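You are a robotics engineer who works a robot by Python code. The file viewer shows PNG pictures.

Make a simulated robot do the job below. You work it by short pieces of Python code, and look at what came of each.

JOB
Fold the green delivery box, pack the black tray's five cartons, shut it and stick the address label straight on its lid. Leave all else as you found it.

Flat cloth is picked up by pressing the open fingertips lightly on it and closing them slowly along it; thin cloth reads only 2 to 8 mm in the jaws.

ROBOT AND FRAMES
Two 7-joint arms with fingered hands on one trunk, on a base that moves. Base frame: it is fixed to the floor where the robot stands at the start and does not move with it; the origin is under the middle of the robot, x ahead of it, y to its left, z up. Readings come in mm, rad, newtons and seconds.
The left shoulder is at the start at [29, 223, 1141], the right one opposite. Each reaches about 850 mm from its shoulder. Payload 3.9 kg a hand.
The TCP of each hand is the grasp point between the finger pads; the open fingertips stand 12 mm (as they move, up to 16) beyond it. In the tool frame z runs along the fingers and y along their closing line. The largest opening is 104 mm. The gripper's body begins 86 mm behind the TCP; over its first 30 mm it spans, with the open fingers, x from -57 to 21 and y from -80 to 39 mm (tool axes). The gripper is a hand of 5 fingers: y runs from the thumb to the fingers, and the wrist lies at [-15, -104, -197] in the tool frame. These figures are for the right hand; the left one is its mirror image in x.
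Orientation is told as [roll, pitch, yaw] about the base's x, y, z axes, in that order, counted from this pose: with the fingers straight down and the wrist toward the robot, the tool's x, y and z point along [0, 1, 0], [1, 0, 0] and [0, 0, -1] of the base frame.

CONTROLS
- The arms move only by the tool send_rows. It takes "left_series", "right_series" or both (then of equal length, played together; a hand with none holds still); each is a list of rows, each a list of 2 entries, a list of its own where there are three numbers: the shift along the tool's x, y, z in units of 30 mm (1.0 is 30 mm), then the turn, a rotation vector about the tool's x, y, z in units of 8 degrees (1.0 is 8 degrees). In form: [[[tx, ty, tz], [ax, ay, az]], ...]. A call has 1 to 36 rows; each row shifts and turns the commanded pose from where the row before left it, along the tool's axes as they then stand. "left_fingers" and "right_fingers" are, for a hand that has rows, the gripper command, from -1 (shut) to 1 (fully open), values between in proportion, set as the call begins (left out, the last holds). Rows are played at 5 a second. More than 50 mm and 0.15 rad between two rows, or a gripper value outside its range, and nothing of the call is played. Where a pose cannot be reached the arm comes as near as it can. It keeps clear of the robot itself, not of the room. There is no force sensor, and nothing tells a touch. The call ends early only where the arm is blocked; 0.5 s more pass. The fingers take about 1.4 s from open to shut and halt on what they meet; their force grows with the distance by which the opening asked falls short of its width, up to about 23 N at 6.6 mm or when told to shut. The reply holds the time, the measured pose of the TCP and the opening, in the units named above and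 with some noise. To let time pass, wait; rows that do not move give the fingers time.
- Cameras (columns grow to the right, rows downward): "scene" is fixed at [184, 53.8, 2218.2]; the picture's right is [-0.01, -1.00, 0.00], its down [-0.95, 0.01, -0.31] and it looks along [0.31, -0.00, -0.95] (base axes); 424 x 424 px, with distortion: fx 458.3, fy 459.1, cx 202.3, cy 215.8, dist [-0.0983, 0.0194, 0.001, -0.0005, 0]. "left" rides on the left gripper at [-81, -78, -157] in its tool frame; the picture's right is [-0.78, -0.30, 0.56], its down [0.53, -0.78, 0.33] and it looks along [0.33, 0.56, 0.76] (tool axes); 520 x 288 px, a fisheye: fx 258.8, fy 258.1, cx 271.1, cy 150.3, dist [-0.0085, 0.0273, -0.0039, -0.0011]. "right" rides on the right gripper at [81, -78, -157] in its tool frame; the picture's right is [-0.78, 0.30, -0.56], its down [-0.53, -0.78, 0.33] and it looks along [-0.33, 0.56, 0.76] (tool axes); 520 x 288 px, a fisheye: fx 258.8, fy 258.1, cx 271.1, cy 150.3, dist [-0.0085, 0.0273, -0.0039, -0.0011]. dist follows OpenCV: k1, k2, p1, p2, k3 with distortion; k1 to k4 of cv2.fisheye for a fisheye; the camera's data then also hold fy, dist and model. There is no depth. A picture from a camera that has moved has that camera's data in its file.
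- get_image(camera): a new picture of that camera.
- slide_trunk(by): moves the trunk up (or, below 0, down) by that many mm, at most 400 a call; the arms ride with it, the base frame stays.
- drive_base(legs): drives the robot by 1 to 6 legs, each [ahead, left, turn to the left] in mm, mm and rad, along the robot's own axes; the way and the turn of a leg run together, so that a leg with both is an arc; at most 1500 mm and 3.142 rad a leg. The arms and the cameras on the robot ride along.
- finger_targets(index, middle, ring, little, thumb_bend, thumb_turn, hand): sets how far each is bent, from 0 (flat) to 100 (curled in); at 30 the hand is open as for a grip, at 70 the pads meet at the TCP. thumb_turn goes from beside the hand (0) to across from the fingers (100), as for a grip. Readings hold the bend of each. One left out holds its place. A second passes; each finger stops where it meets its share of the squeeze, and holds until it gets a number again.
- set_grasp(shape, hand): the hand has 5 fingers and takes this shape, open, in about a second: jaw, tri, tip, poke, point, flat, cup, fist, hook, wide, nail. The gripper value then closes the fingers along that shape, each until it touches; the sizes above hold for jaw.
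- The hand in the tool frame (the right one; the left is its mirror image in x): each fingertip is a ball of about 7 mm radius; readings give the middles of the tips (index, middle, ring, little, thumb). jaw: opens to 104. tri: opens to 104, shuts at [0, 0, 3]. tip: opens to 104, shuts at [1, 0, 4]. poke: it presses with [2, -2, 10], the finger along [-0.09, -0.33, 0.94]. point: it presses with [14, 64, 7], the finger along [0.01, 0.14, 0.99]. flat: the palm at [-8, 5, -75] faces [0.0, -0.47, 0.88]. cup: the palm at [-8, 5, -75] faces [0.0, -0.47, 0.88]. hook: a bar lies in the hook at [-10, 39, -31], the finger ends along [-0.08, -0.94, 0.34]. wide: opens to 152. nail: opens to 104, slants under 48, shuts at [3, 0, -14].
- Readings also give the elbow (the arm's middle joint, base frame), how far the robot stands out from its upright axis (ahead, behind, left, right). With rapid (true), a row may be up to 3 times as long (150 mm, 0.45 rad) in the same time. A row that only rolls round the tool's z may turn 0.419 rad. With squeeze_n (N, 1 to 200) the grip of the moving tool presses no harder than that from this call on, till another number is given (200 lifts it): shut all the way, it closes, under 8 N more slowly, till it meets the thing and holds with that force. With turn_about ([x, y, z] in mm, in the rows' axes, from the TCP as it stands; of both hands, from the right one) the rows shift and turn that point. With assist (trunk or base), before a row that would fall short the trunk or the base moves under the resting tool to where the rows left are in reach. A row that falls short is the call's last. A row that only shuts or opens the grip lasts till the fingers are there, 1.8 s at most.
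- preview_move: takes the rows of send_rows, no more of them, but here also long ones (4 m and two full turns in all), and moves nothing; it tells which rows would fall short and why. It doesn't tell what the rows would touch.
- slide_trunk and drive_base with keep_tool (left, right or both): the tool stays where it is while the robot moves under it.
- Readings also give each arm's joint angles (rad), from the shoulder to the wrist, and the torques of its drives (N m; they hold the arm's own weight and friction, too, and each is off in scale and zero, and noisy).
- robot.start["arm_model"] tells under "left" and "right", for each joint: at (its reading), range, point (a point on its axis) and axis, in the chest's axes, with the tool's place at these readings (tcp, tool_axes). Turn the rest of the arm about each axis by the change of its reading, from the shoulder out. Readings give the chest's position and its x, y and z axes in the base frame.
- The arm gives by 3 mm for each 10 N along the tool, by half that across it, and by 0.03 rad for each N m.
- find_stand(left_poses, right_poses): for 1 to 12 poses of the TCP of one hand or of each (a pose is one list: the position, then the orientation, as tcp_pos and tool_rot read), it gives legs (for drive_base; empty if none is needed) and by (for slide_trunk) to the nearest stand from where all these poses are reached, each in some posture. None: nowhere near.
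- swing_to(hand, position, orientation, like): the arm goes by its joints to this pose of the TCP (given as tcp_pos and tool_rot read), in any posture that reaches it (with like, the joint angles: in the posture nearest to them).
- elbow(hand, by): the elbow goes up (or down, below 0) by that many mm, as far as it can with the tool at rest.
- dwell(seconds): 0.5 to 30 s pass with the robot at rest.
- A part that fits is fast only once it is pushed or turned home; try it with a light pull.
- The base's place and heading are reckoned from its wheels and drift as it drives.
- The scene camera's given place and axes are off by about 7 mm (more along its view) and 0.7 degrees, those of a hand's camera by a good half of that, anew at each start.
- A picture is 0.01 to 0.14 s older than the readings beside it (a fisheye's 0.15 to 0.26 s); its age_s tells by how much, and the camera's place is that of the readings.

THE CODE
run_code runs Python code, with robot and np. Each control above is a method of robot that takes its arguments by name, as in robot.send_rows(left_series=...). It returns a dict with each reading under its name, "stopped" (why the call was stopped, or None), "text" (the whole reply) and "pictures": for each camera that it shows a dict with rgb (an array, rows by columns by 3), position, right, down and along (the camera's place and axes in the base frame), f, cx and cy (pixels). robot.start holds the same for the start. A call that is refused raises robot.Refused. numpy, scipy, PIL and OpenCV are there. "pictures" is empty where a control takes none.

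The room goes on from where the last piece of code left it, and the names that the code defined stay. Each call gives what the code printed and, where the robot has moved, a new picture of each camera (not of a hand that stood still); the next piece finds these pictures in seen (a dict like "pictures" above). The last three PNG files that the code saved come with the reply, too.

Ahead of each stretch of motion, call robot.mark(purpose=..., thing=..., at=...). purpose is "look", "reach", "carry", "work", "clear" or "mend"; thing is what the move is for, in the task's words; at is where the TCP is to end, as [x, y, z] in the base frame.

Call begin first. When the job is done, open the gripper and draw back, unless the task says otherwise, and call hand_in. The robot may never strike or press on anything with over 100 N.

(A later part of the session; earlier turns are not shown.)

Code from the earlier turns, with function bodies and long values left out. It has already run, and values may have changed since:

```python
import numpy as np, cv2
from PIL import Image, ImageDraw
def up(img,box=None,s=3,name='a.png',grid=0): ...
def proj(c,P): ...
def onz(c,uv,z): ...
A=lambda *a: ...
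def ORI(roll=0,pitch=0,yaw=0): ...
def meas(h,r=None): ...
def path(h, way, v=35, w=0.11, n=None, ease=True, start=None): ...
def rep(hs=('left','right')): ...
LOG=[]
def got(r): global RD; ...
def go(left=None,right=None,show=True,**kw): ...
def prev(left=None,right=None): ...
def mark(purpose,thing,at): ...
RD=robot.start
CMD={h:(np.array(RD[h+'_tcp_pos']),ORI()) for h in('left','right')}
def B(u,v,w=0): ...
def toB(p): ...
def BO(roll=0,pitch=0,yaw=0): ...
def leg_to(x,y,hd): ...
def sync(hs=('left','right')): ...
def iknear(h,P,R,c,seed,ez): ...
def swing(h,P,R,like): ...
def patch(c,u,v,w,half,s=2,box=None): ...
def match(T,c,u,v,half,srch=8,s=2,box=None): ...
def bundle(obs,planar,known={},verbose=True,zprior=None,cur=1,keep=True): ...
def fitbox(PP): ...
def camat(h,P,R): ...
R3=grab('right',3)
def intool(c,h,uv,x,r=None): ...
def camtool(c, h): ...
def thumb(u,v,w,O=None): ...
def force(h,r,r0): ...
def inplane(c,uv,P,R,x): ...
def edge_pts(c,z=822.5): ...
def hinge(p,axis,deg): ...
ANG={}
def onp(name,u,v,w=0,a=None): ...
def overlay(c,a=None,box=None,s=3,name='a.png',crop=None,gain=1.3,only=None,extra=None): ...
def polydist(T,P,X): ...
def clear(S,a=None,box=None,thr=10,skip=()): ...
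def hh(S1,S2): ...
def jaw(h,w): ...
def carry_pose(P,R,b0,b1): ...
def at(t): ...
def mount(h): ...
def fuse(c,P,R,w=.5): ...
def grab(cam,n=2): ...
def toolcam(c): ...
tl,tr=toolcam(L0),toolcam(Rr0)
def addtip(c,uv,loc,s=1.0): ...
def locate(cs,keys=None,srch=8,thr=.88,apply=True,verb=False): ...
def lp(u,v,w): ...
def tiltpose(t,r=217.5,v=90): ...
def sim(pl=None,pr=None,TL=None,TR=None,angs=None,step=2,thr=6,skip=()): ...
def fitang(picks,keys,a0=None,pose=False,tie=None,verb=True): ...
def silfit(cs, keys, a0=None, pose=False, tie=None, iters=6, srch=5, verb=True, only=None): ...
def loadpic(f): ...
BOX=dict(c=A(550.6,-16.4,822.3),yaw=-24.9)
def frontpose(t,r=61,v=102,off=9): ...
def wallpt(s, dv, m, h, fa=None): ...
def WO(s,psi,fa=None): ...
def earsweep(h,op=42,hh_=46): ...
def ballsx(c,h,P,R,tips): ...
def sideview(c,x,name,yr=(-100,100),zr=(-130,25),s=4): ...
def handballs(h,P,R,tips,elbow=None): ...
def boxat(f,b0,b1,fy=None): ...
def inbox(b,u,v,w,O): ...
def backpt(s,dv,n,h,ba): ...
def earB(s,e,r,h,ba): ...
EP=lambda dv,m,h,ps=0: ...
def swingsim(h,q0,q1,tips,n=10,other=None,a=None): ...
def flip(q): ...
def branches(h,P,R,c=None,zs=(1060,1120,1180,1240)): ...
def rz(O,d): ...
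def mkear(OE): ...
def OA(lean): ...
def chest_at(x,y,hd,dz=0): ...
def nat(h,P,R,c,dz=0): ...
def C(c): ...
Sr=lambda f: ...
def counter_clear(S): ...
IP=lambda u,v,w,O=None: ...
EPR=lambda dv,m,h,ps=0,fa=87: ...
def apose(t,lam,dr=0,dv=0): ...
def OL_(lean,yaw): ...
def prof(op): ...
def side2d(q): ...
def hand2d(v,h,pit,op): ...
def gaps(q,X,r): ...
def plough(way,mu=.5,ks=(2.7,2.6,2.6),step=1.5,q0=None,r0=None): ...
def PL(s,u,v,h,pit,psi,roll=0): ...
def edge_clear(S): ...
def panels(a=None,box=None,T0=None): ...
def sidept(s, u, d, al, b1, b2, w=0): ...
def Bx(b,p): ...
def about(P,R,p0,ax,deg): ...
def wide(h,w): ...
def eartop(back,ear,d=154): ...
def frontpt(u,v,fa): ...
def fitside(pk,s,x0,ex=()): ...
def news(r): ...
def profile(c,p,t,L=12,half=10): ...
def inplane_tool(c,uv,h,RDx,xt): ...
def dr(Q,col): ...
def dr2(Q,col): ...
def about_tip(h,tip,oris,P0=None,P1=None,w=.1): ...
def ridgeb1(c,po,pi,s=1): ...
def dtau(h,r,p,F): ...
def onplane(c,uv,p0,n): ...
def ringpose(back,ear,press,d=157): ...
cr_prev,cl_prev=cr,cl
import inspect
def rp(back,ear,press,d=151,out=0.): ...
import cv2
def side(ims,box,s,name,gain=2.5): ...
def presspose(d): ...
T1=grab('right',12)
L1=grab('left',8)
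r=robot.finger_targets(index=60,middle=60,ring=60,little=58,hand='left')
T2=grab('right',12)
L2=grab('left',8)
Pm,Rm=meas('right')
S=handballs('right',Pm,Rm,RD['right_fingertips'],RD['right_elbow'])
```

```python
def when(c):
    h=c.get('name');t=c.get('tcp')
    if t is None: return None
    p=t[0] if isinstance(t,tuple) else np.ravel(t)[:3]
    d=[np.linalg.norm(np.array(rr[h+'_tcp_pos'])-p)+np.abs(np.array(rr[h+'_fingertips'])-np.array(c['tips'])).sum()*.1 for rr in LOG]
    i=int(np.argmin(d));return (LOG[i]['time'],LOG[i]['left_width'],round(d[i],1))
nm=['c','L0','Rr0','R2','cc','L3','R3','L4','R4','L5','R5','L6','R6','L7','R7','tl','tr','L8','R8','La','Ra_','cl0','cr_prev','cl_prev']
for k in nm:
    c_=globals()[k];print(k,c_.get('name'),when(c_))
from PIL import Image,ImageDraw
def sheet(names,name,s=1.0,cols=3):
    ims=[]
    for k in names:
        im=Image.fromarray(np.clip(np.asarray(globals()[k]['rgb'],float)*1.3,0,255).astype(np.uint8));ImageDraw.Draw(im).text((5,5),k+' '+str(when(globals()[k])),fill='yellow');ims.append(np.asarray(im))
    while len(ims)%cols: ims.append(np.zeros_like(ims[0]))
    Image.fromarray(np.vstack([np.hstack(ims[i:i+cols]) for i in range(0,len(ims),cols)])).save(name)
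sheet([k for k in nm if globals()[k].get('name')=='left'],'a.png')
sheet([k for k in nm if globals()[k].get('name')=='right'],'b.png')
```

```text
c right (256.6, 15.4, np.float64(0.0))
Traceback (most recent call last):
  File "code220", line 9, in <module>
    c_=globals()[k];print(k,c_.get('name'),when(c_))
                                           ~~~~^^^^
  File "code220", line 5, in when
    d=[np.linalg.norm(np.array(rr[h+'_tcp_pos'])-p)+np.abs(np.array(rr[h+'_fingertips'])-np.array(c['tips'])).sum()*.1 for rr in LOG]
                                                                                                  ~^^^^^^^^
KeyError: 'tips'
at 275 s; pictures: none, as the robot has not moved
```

```python
def when(c):
    h=c.get('name');t=c.get('tcp')
    if t is None or h=='scene': return None
    p=t[0] if isinstance(t,tuple) else np.ravel(t)[:3]
    d=[np.linalg.norm(np.array(rr[h+'_tcp_pos'])-p)+(np.abs(np.array(rr[h+'_fingertips'])-np.array(c['tips'])).sum()*.1 if 'tips' in c else 0) for rr in LOG]
    i=int(np.argmin(d));return (LOG[i]['time'],LOG[i]['left_width'],float(round(d[i],1)))
for k in nm:
    c_=globals()[k];print(k,c_.get('name'),when(c_))
from PIL import Image,ImageDraw
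def sheet(names,name,s=1.0,cols=3):
    ims=[]
    for k in names:
        im=Image.fromarray(np.clip(np.asarray(globals()[k]['rgb'],float)*1.3,0,255).astype(np.uint8));ImageDraw.Draw(im).text((5,5),k+' '+str(when(globals()[k])),fill='yellow');ims.append(np.asarray(im))
    while len(ims)%cols: ims.append(np.zeros_like(ims[0]))
    Image.fromarray(np.vstack([np.hstack(ims[i:i+cols]) for i in range(0,len(ims),cols)])).save(name)
sheet([k for k in nm if globals()[k].get('name')=='left'],'a.png')
sheet([k for k in nm if globals()[k].get('name')=='right'],'b.png')
```

```text
c right (256.6, 15.4, 0.0)
L0 left (2.0, 103.6, 119.3)
Rr0 right (2.0, 103.6, 119.9)
R2 right (14.7, 103.7, 0.0)
cc left (221.6, 12.6, 0.0)
L3 left (17.9, 14.6, 0.0)
R3 right (17.9, 14.6, 0.0)
L4 left (21.6, 95.6, 0.0)
R4 right (21.6, 95.6, 0.0)
L5 left (32.4, 97.7, 0.0)
R5 right (32.4, 97.7, 0.0)
L6 left (27.5, 97.8, 0.0)
R6 right (27.5, 97.8, 0.0)
L7 left (34.8, 97.7, 0.0)
R7 right (43.3, 97.7, 0.0)
tl left (2.0, 103.6, 119.3)
tr right (2.0, 103.6, 119.9)
L8 left (91.9, 97.4, 0.0)
R8 right (91.9, 97.4, 0.0)
La left None
Ra_ right None
cl0 left (97.7, 97.2, 0.0)
cr_prev right (246.9, 15.1, 0.0)
cl_prev left (246.9, 15.1, 0.0)
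at 275 s; pictures: a.png, b.png
```

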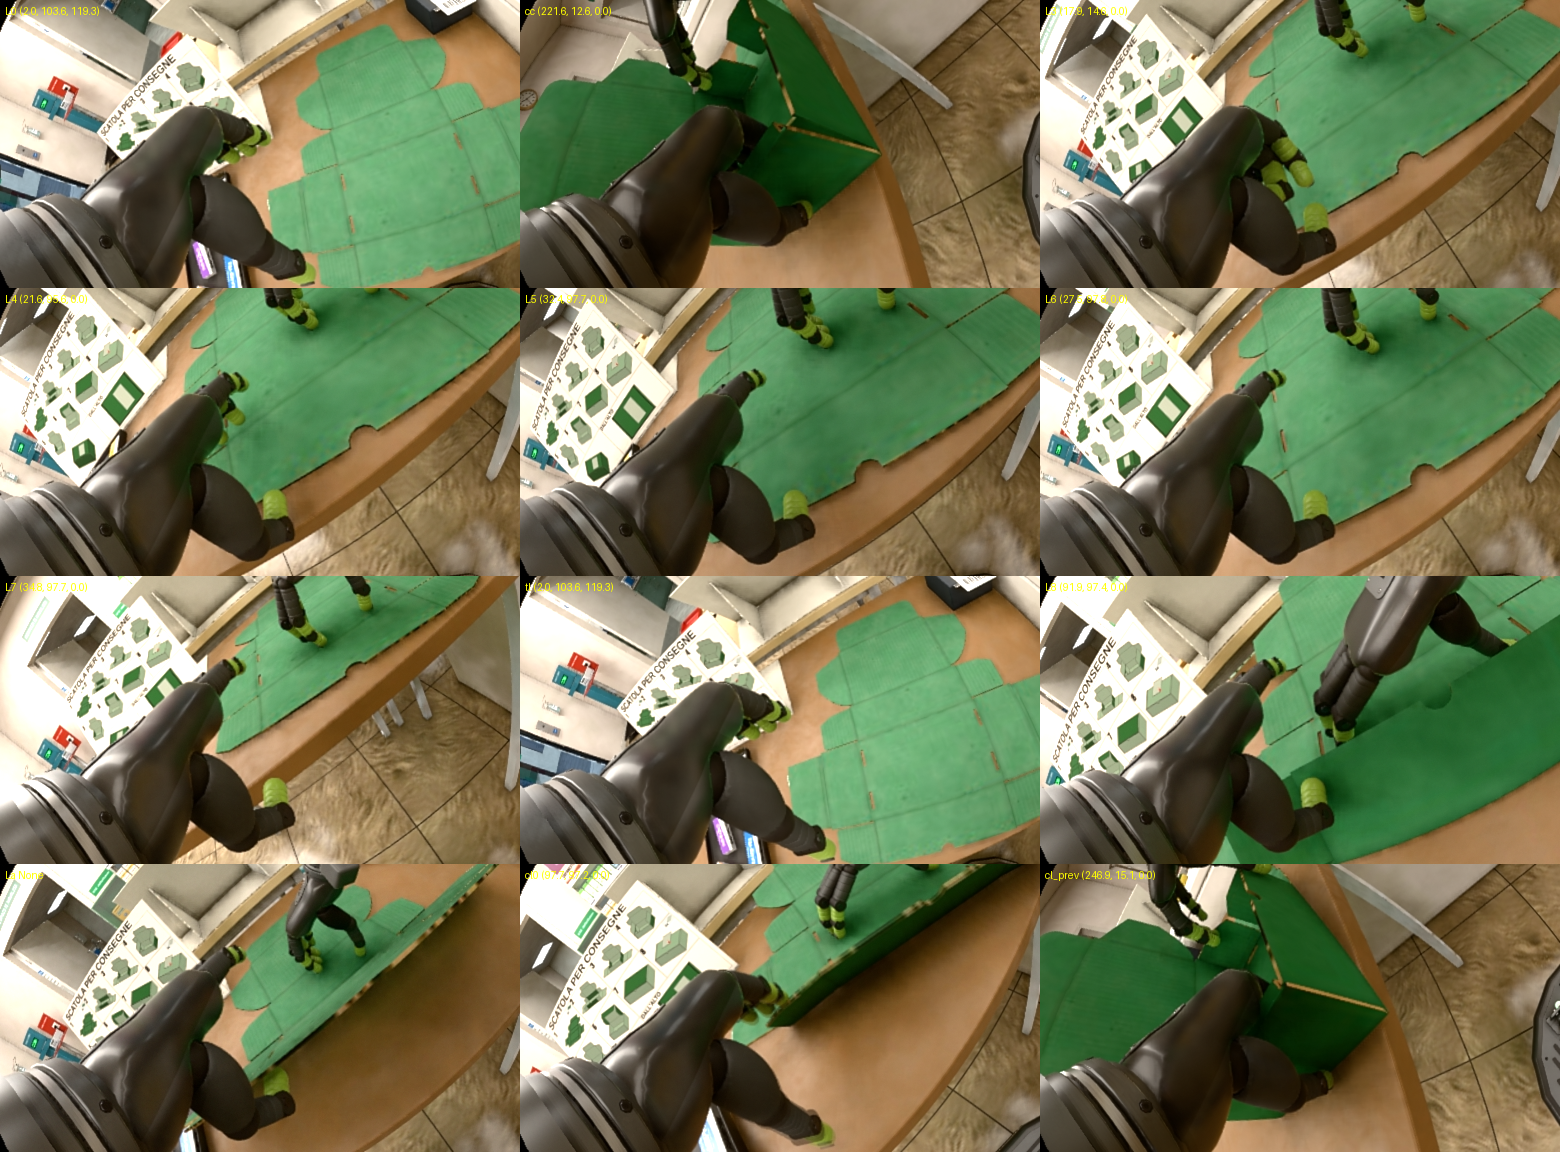

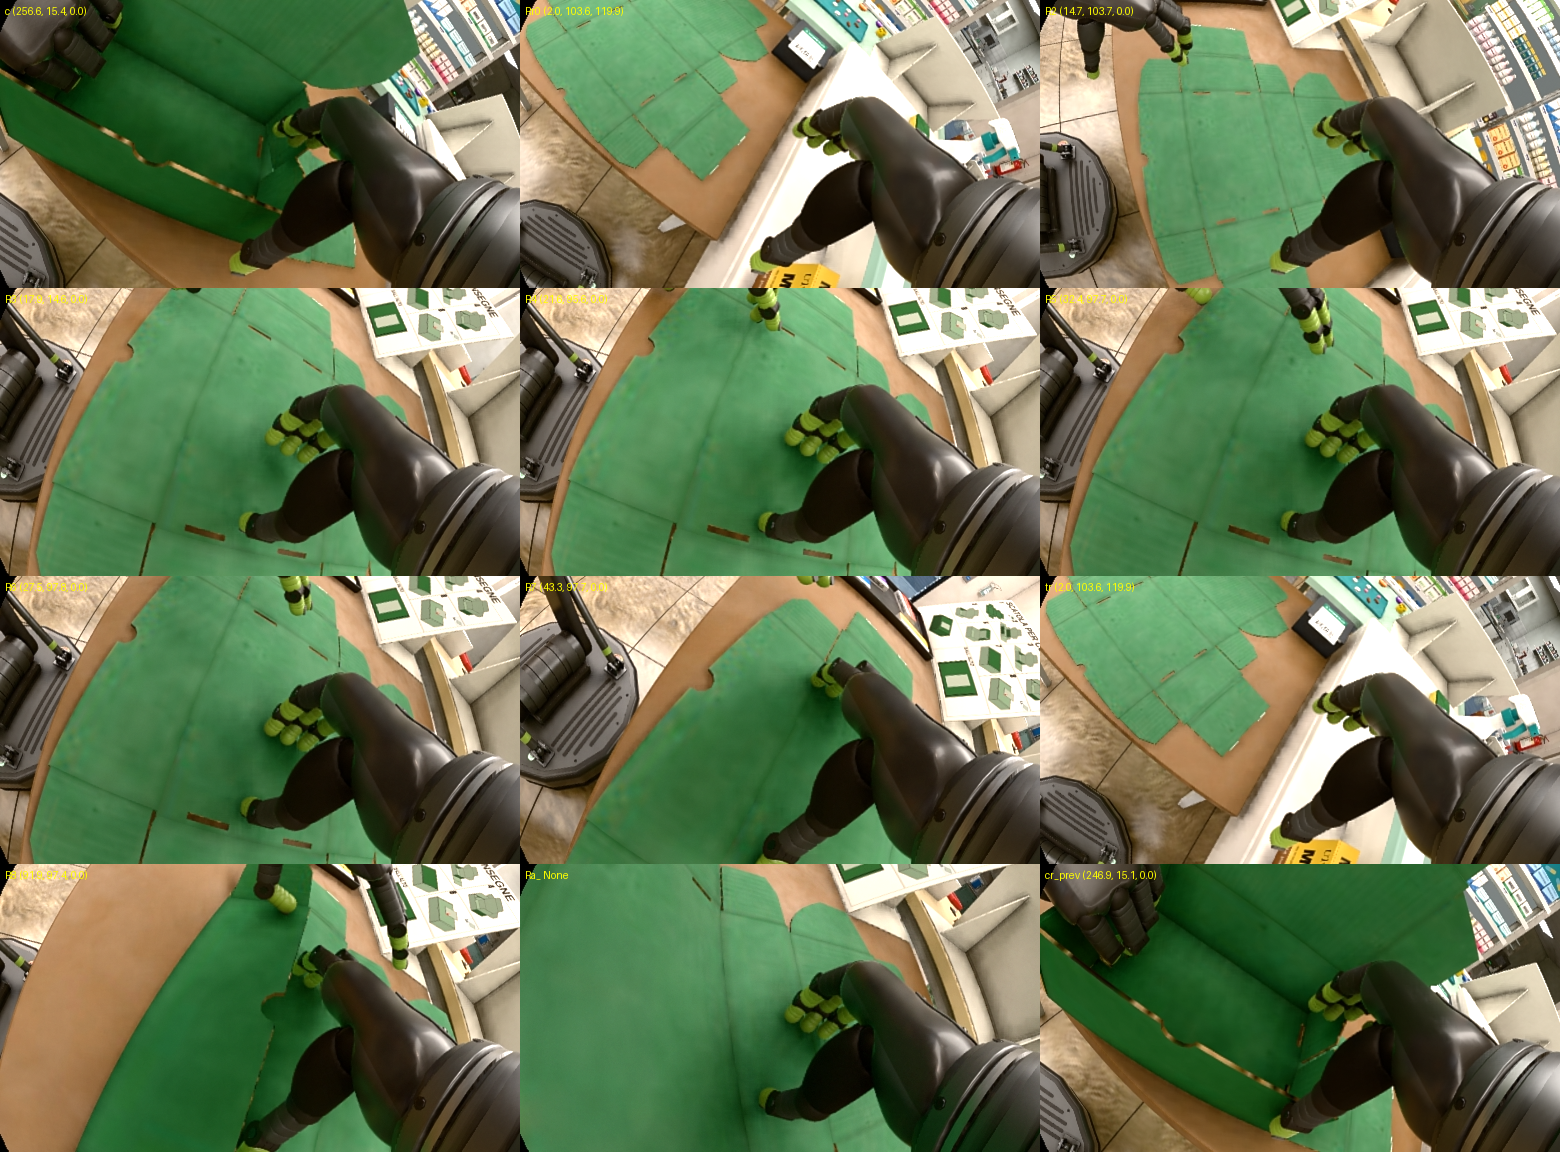

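```python
def rect(c,p0,ex,ey,xr,yr,s,name=None,gain=1.3):
    cc_=C(c);xs=np.arange(xr[0],xr[1],1/s);ys=np.arange(yr[0],yr[1],1/s)
    X,Y=np.meshgrid(xs,ys);Pw=p0+X[...,None]*ex+Y[...,None]*ey
    uv=np.asarray(proj(cc_,Pw.reshape(-1,3))).reshape(-1,2).reshape(X.shape+(2,)).astype(np.float32)
    im=cv2.remap(np.asarray(c['rgb'],np.float32),uv[...,0],uv[...,1],cv2.INTER_CUBIC)
    if name:
        I=Image.fromarray(np.clip(im*gain,0,255).astype(np.uint8));d=ImageDraw.Draw(I)
        for x in range(int(np.ceil(xr[0]/5))*5,int(xr[1]),5): d.line([((x-xr[0])*s,0),((x-xr[0])*s,6)],fill='yellow');d.text(((x-xr[0])*s+2,6),str(x),fill='yellow')
        for y in range(int(np.ceil(yr[0]/5))*5,int(yr[1]),5): d.line([(0,(y-yr[0])*s),(6,(y-yr[0])*s)],fill='yellow');d.text((8,(y-yr[0])*s-4),str(y),fill='yellow')
        I.save(name)
    return im,xs,ys
p1=np.ravel(onz(C(R3),(186,241),823.5));p2=np.ravel(onz(C(R3),(305,268),823.5));print(p1,p2,C(R3)['position'])
ex=(p2-p1)/np.linalg.norm(p2-p1);ey=np.cross(ex,A(0,0,1.))
im,xs,ys=rect(R3,p1,ex,ey,(-40,125),(-15,25),9,'a.png',1.4)
for x0,x1 in((5,27),(40,70),(-18,-5),(-38,-28)):
    m=(xs>x0)&(xs<x1);pr_=im[:,m].mean(1)
    print(x0,[(round(y,1),int(v[0]),int(v[1])) for y,v in list(zip(ys,pr_))[90:250:5]])
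up(cr_prev['rgb'],(330,230,380,288),16,'b.png')
up(tr['rgb'],(180,110,250,190),12,'c.png')
```

```text
[ 481.5285211  -151.44464945  823.5       ] [ 588.12076538 -176.80585343  823.5       ] [ 431.5758182  -157.19578552 1004.04884508]
5 [(np.float64(-5.0), 46, 83), (np.float64(-4.4), 51, 82), (np.float64(-3.9), 56, 76), (np.float64(-3.3), 56, 62), (np.float64(-2.8), 53, 46), (np.float64(-2.2), 55, 40), (np.float64(-1.7), 58, 40), (np.float64(-1.1), 59, 40), (np.float64(-0.6), 58, 39), (np.float64(-0.0), 54, 40), (np.float64(0.6), 50, 44), (np.float64(1.1), 52, 59), (np.float64(1.7), 54, 75), (np.float64(2.2), 50, 82), (np.float64(2.8), 45, 82), (np.float64(3.3), 43, 82), (np.float64(3.9), 43, 82), (np.float64(4.4), 42, 81), (np.float64(5.0), 43, 81), (np.float64(5.6), 46, 84), (np.float64(6.1), 49, 87), (np.float64(6.7), 50, 88), (np.float64(7.2), 52, 89), (np.float64(7.8), 54, 91), (np.float64(8.3), 55, 92), (np.float64(8.9), 56, 93), (np.float64(9.4), 57, 94), (np.float64(10.0), 57, 95), (np.float64(10.6), 58, 96), (np.float64(11.1), 59, 97), (np.float64(11.7), 59, 98), (np.float64(12.2), 60, 99)]
40 [(np.float64(-5.0), 54, 94), (np.float64(-4.4), 54, 97), (np.float64(-3.9), 53, 97), (np.float64(-3.3), 52, 97), (np.float64(-2.8), 52, 97), (np.float64(-2.2), 52, 97), (np.float64(-1.7), 53, 98), (np.float64(-1.1), 53, 99), (np.float64(-0.6), 54, 99), (np.float64(-0.0), 54, 99), (np.float64(0.6), 54, 99), (np.float64(1.1), 54, 98), (np.float64(1.7), 54, 97), (np.float64(2.2), 53, 96), (np.float64(2.8), 53, 95), (np.float64(3.3), 53, 93), (np.float64(3.9), 52, 92), (np.float64(4.4), 51, 90), (np.float64(5.0), 50, 90), (np.float64(5.6), 51, 91), (np.float64(6.1), 53, 93), (np.float64(6.7), 55, 95), (np.float64(7.2), 55, 96), (np.float64(7.8), 56, 97), (np.float64(8.3), 58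, 99), (np.float64(8.9), 59, 100), (np.float64(9.4), 60, 101), (np.float64(10.0), 60, 102), (np.float64(10.6), 61, 103), (np.float64(11.1), 62, 104), (np.float64(11.7), 62, 105), (np.float64(12.2), 63, 106)]
-18 [(np.float64(-5.0), 48, 87), (np.float64(-4.4), 47, 87), (np.float64(-3.9), 47, 86), (np.float64(-3.3), 46, 86), (np.float64(-2.8), 46, 86), (np.float64(-2.2), 46, 86), (np.float64(-1.7), 46, 86), (np.float64(-1.1), 46, 86), (np.float64(-0.6), 46, 86), (np.float64(-0.0), 46, 86), (np.float64(0.6), 46, 86), (np.float64(1.1), 45, 85), (np.float64(1.7), 45, 84), (np.float64(2.2), 44, 83), (np.float64(2.8), 44, 83), (np.float64(3.3), 43, 82), (np.float64(3.9), 42, 81), (np.float64(4.4), 42, 80), (np.float64(5.0), 43, 82), (np.float64(5.6), 46, 85), (np.float64(6.1), 47, 86), (np.float64(6.7), 48, 88), (np.float64(7.2), 49, 88), (np.float64(7.8), 50, 90), (np.float64(8.3), 51, 90), (np.float64(8.9), 52, 92), (np.float64(9.4), 53, 92), (np.float64(10.0), 54, 93), (np.float64(10.6), 54, 94), (np.float64(11.1), 55, 95), (np.float64(11.7), 56, 96), (np.float64(12.2), 57, 96)]
-38 [(np.float64(-5.0), 55, 93), (np.float64(-4.4), 54, 92), (np.float64(-3.9), 53, 91), (np.float64(-3.3), 53, 90), (np.float64(-2.8), 52, 89), (np.float64(-2.2), 52, 88), (np.float64(-1.7), 51, 87), (np.float64(-1.1), 50, 87), (np.float64(-0.6), 49, 86), (np.float64(-0.0), 49, 85), (np.float64(0.6), 48, 85), (np.float64(1.1), 47, 84), (np.float64(1.7), 41, 79), (np.float64(2.2), 37, 75), (np.float64(2.8), 39, 78), (np.float64(3.3), 43, 82), (np.float64(3.9), 45, 84), (np.float64(4.4), 47, 86), (np.float64(5.0), 49, 88), (np.float64(5.6), 50, 89), (np.float64(6.1), 51, 91), (np.float64(6.7), 51, 91), (np.float64(7.2), 50, 90), (np.float64(7.8), 50, 90), (np.float64(8.3), 49, 89), (np.float64(8.9), 48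, 89), (np.float64(9.4), 48, 89), (np.float64(10.0), 48, 90), (np.float64(10.6), 49, 91), (np.float64(11.1), 49, 91), (np.float64(11.7), 49, 92), (np.float64(12.2), 49, 92)]
at 275 s; pictures: a.png, b.png, c.png
```

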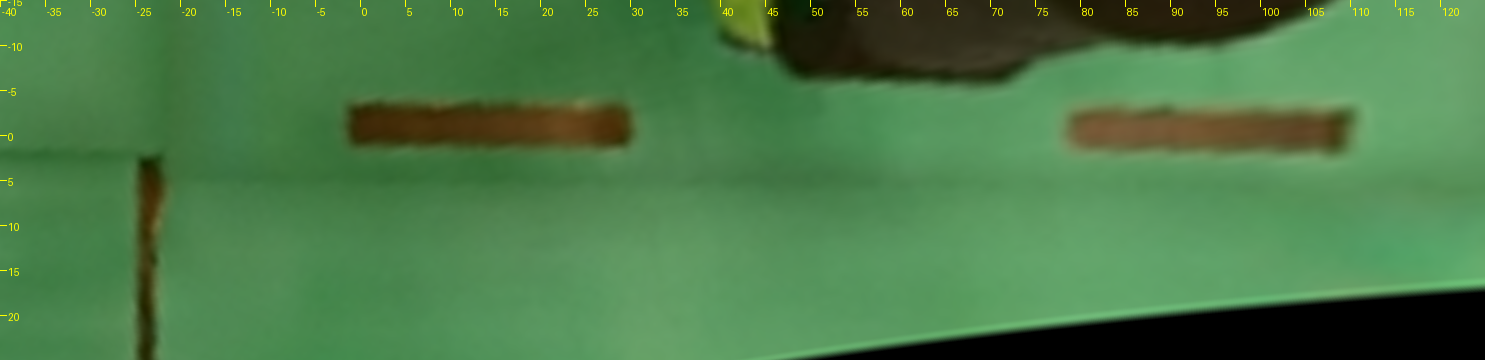

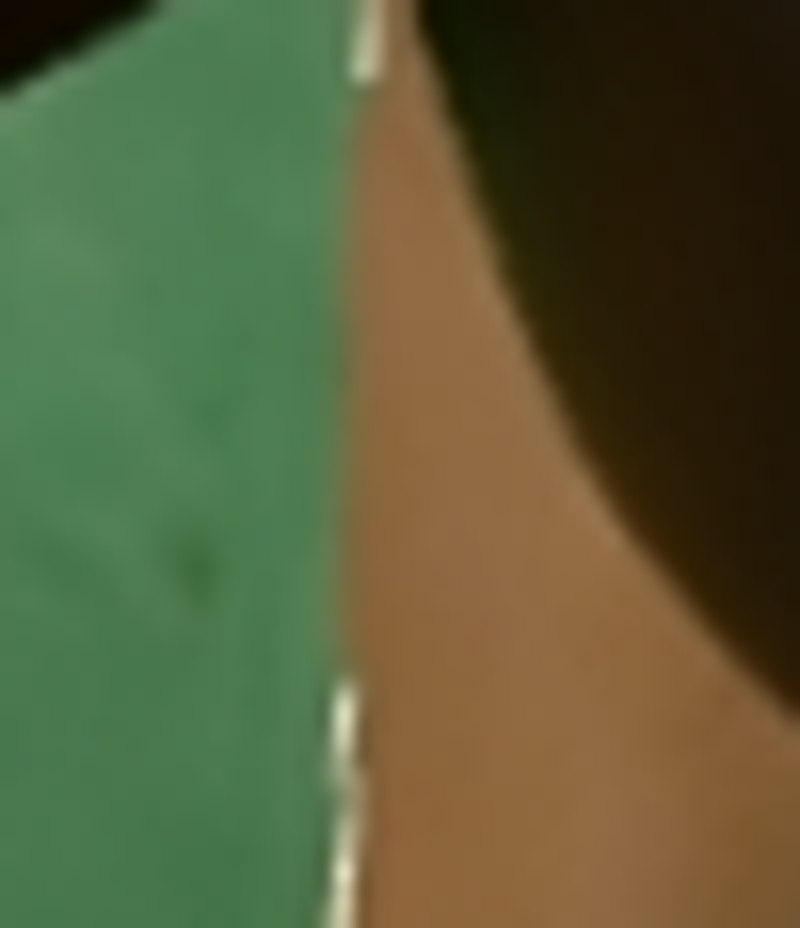

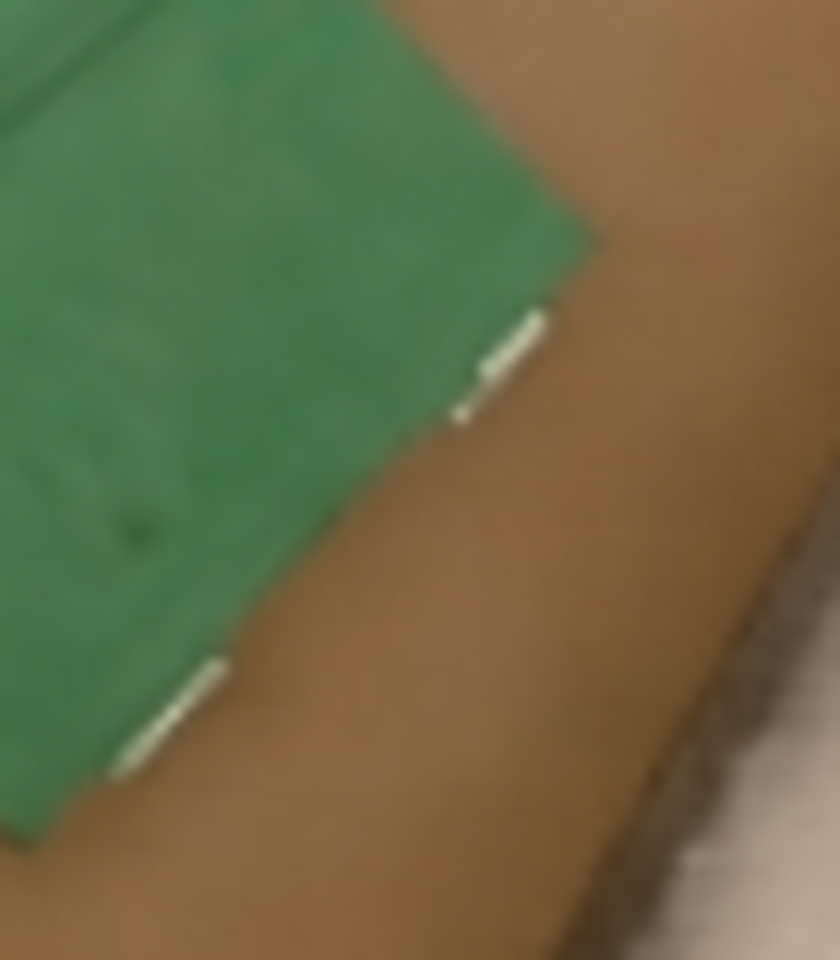

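```python
cr=T2;cs=grab('scene',4);cl=L2
up(cr['rgb'],(220,110,340,270),6,'a.png',10)
up(cs['rgb'],(150,175,325,300),7,'b.png',10)
up(cl['rgb'],None,2.6,'c.png',20)
```

```text
at 275 s; pictures: a.png, b.png, c.png
```

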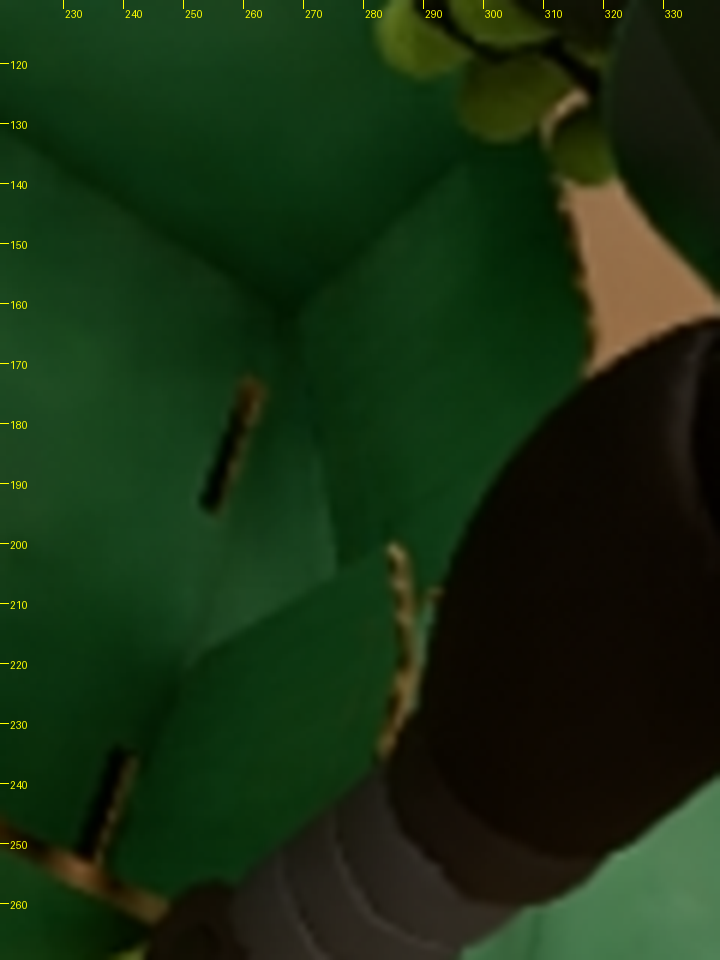

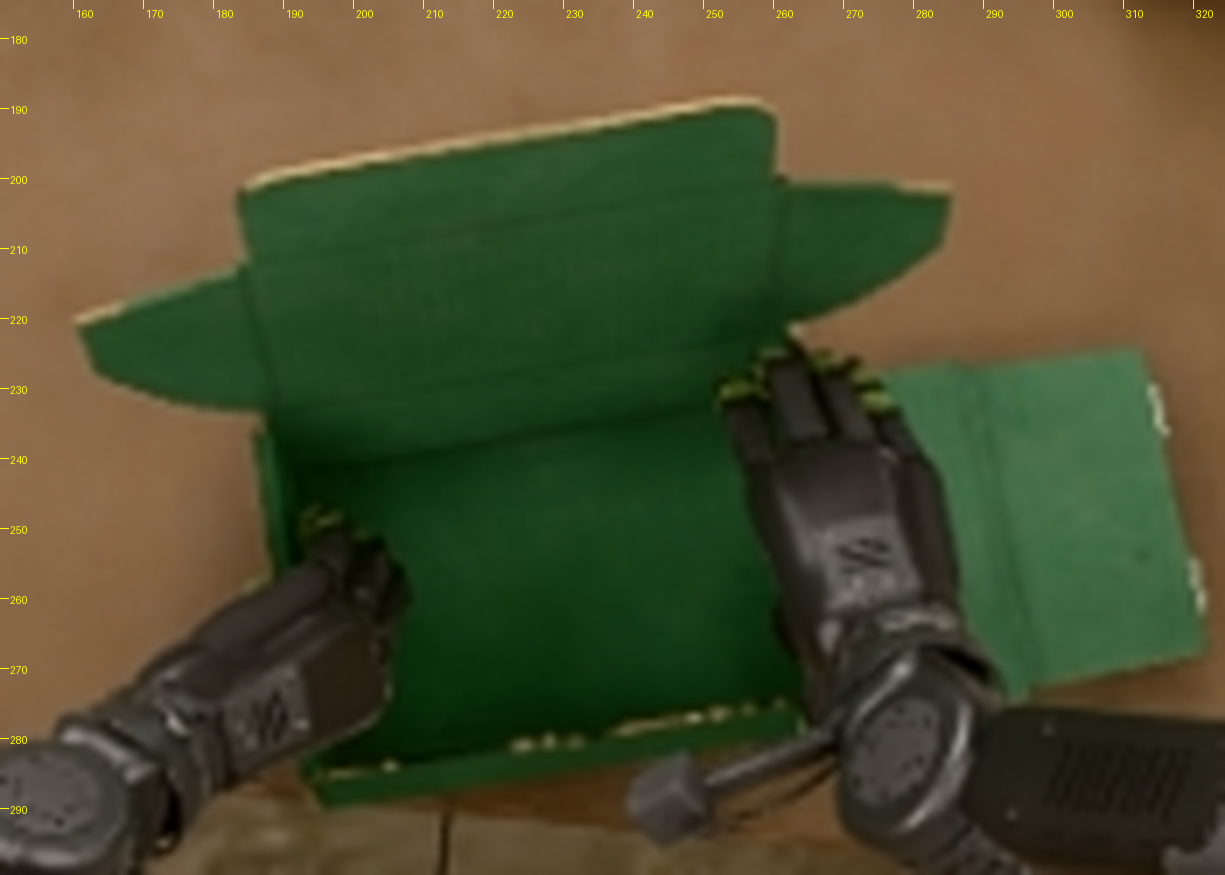

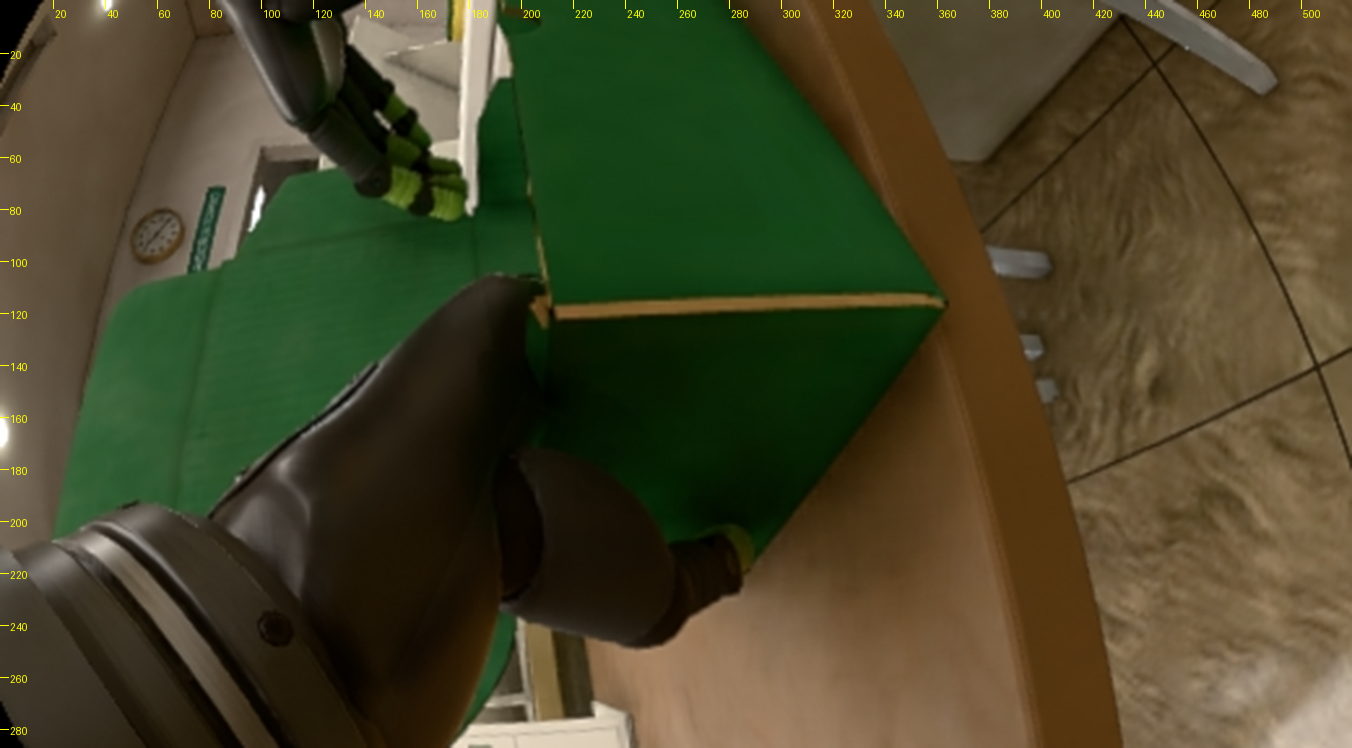

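```python
picks=[(cr,(261.5,172.5),'base',56,-111.2),(cr,(254.7,195),'base',24.5,-111.2),(cr,(240.3,234.5),'base',-24.5,-111.2),(cr,(268,162),'base',75,-113),
(cr,(285,200),'earFR',-138,-187),(cr,(251,220),'earFR',-79,-187),(cr,(318.3,168),'earBR',148,-163),(cr,(292,208),'earBR',110,-187),(cr,(12,146),'base',-76.5,117),
(cs,(160.2,220.3),'flapL',271,176),(cs,(285.5,201.3),'flapR',271,-176),(cs,(261,200),'lid',302,-104),(cs,(183.5,212),'lid',302,104),(cs,(312.3,224),'inR',71,-279),(cs,(321.8,267.5),'inR',-71,-279),(cl,(363,116),'base',-76.5,117)]
ANG.update(lid=1.0,front=91.5)
res=fitang(picks,['back','front','earBR','earFR','tipL'],pose=True)
print(res[1])
overlay(cr,res[0],res[1],2.6,'a.png')
overlay(cs,res[0],res[1],5,'b.png',(140,170,330,310))
print(robot.start['arm_model']['left'].keys() if hasattr(robot.start['arm_model']['left'],'keys') else '')
print([np.round(j['range'],2) for j in robot.start['arm_model']['left']['joints']] if 'joints' in robot.start['arm_model']['left'] else robot.start['arm_model']['left'])
```

```text
{'back': 83.5, 'front': 90.6, 'earBR': 69.4, 'earFR': 87.7, 'tipL': 3.2} [-6.8 -6.  -4.1] res [ 0.2  1.7 -0.9  0.9 -0.6  0.5 -0.8  1.2  0.2  0.2 -0.3 -0.  -2.  -3.
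  2.7 -2.9 -1.2 -2.8  0.9  1.4  1.1  0.9  0.5  1.6  2.1  1.7  0.8  0.2
  1.2  0.6 -1.6 -1.2]
{'c': array([484.78526376, -23.99632332, 822.3       ]), 'yaw': np.float64(7.721884626582632)}
dict_keys(['at', 'range', 'point', 'axis', 'slides', 'tcp', 'tool_axes'])
{'at': [1.82143, 0.3934, -1.28526, 1.63642, -1.98933, 1.68634, -1.98426], 'range': [[-1.15192, 2.96706], [-0.40143, 2.56563], [-2.56563, 2.56563], [0.03491, 2.51327], [-2.86234, 2.86234], [-2.00713, 2.00713], [-3.00197, 3.00197]], 'point': [[39.1, 155.2, 0.4], [39.1, 224.7, 0.3], [127.1, 262.4, 22.8], [338.0, 332.6, 82.6], [378.1, 251.1, 121.5], [424.8, 64.2, 193.4], [460.7, 64.1, 151.8]], 'axis': [[-0.0001, -1.0, 0.0014], [-0.2487, 0.0014, 0.9686], [-0.8947, -0.3835, -0.2292], [0.3432, -0.2614, -0.9022], [-0.2268, 0.909, -0.3497], [0.6934, 0.4028, 0.5975], [-0.6533, 0.0015, 0.7571]], 'slides': [False, False, False, False, False, False, False], 'tcp': [542.0, 48.8, 3.6], 'tool_axes': [[0.0002, 1.0, -0.0018], [0.9978, 0.0, 0.0661], [0.0661, -0.0018, -0.9978]]}
at 275 s; pictures: a.png, b.png
```

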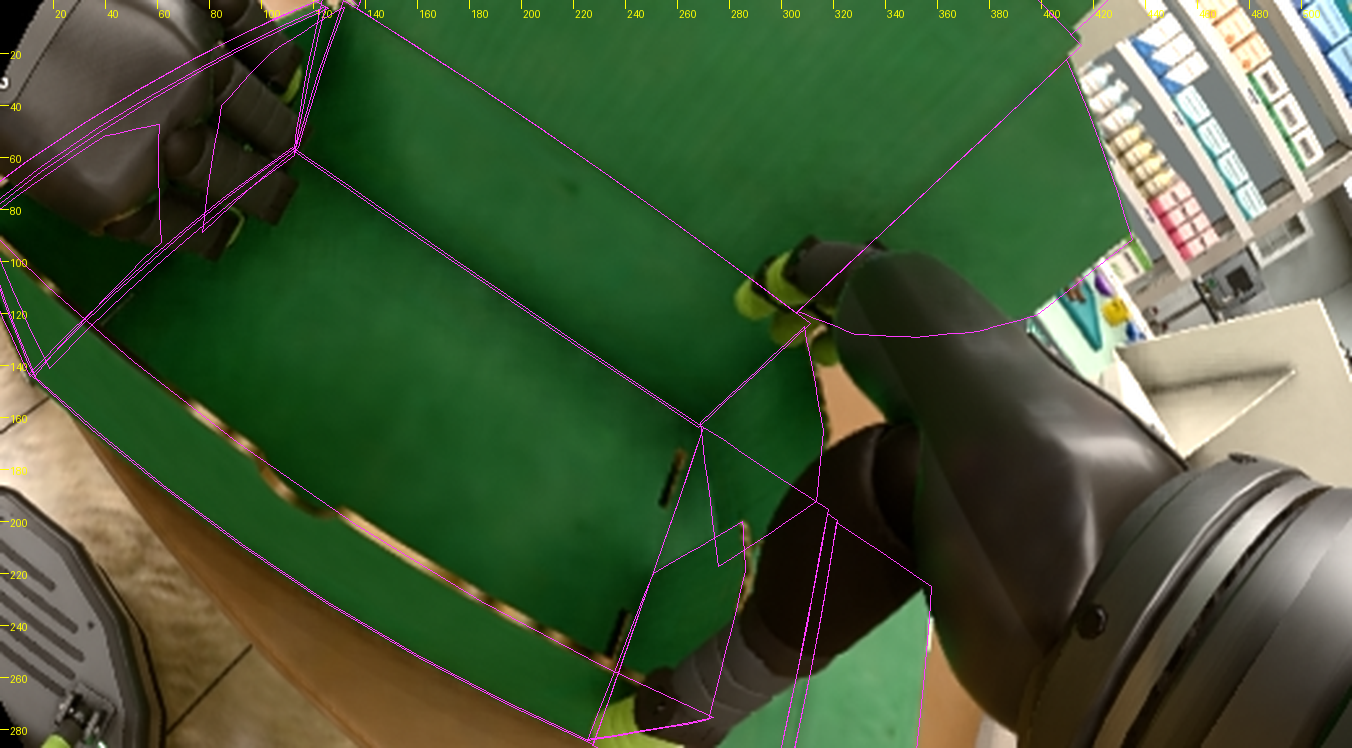

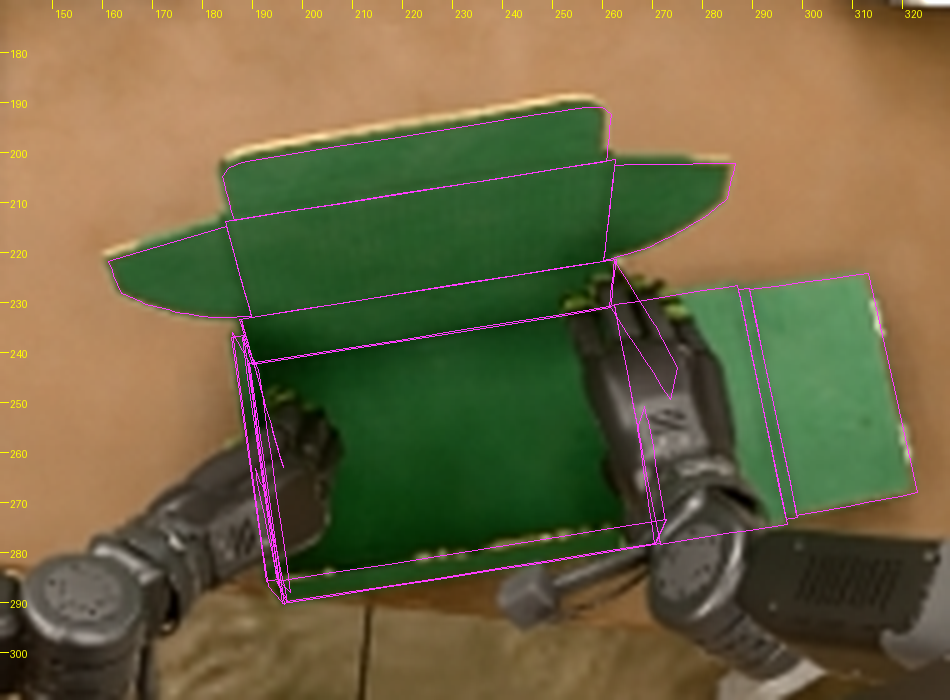

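```python
a,bx=res;BOX.update(c=bx['c'].copy(),yaw=float(bx['yaw']));ANG.update({k:float(v) for k,v in a.items() if k!='tipL'});ANG['outL']=89
O_=BO(0,-9,-1);YL=BOX['yaw']-92.5
On=ORI(41,-2,YL)
print(toB(meas('left')[0]).round(1))
pl=path('left',[(B(16.5,112,29),ORI(40,-2,YL)),(B(16.5,112,26),ORI(40,-2,YL)),(B(16.5,112.5,18),On)],n=6)
pr=[CMD['right']]*1+path('right',[(rp(83.5,70,-18,150)[0],O_),rp(83.5,70,-7,150)],n=5)
print(toB(CMD['right'][0]).round(1),toB(pr[-1][0]).round(1))
prev(left=pl,right=pr)
mark('work','green delivery box',pl[-1][0])
r=go(left=pl,right=pr,left_fingers=2*17/104-1,right_fingers=2*132/152-1,squeeze_n=20)
cr=grab('right',8);cs=grab('scene',4);cl=grab('left',6)
overlay(cr,None,None,2.6,'a.png')
overlay(cs,None,None,5,'b.png',(140,170,330,310))
overlay(cl,None,None,2.6,'c.png')
```

```text
[ 14.1 119.1  23. ]
[-10.9 -88.   82. ] [-19.9 -98.5  69.5]
6 rows: every row is in reach
left fingertips at the last pose, as now bent (base frame): [[483.0, 74.0, 835.0], [495.0, 74.0, 846.0], [504.0, 76.0, 858.0], [506.0, 75.0, 877.0], [486.0, 100.0, 840.0]]
right fingertips at the last pose, as now bent (base frame): [[548.0, -110.0, 910.0], [550.0, -127.0, 909.0], [552.0, -142.0, 912.0], [544.0, -159.0, 930.0], [403.0, -133.0, 888.0]]
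t 277.2 stopped None
left tcp [483.4  89.7 846.3] rpy [ 41.1  -2.3 -85.5] err [-2.6 -0.   6. ] [-0.3 -0.1 -0.8] w 17.2 elbow [359.4, 485.7, 1070.2]
   q [0.953, 0.014, -1.868, 1.658, -0.009, -0.862, 0.344] tau [8.92, -1.09, 0.14, 1.37, 0.45, 0.07, -0.29] bend [63.0, 63.0, 64.0, 64.0, 63.0, 100.0]
   tips [[-6.0, 15.4, 4.0], [11.1, 15.9, 4.5], [27.4, 15.1, -0.4], [42.3, 17.3, -13.3], [0.8, -18.5, 3.7]]
right tcp [ 477.5 -123.3  893.6] rpy [ 0.2 -9.   7. ] err [-0.8  1.   1.8] [0.2 0.  0.3] w 131.9 elbow [278.2, -286.8, 1335.3]
   q [-0.428, 1.868, -0.689, 2.248, 2.573, 0.695, -0.819] tau [5.67, 12.88, 3.58, 1.05, -0.47, 0.6, 0.15] bend [22.0, 22.0, 20.0, 15.0, 0.0, 100.0]
   tips [[5.7, 73.8, -5.9], [-10.5, 72.7, -5.6], [-27.1, 73.8, -8.0], [-42.7, 67.4, -27.0], [0.3, -74.3, -6.9]]
at 277 s; pictures: scene, right, left, a.png, b.png, c.png
```

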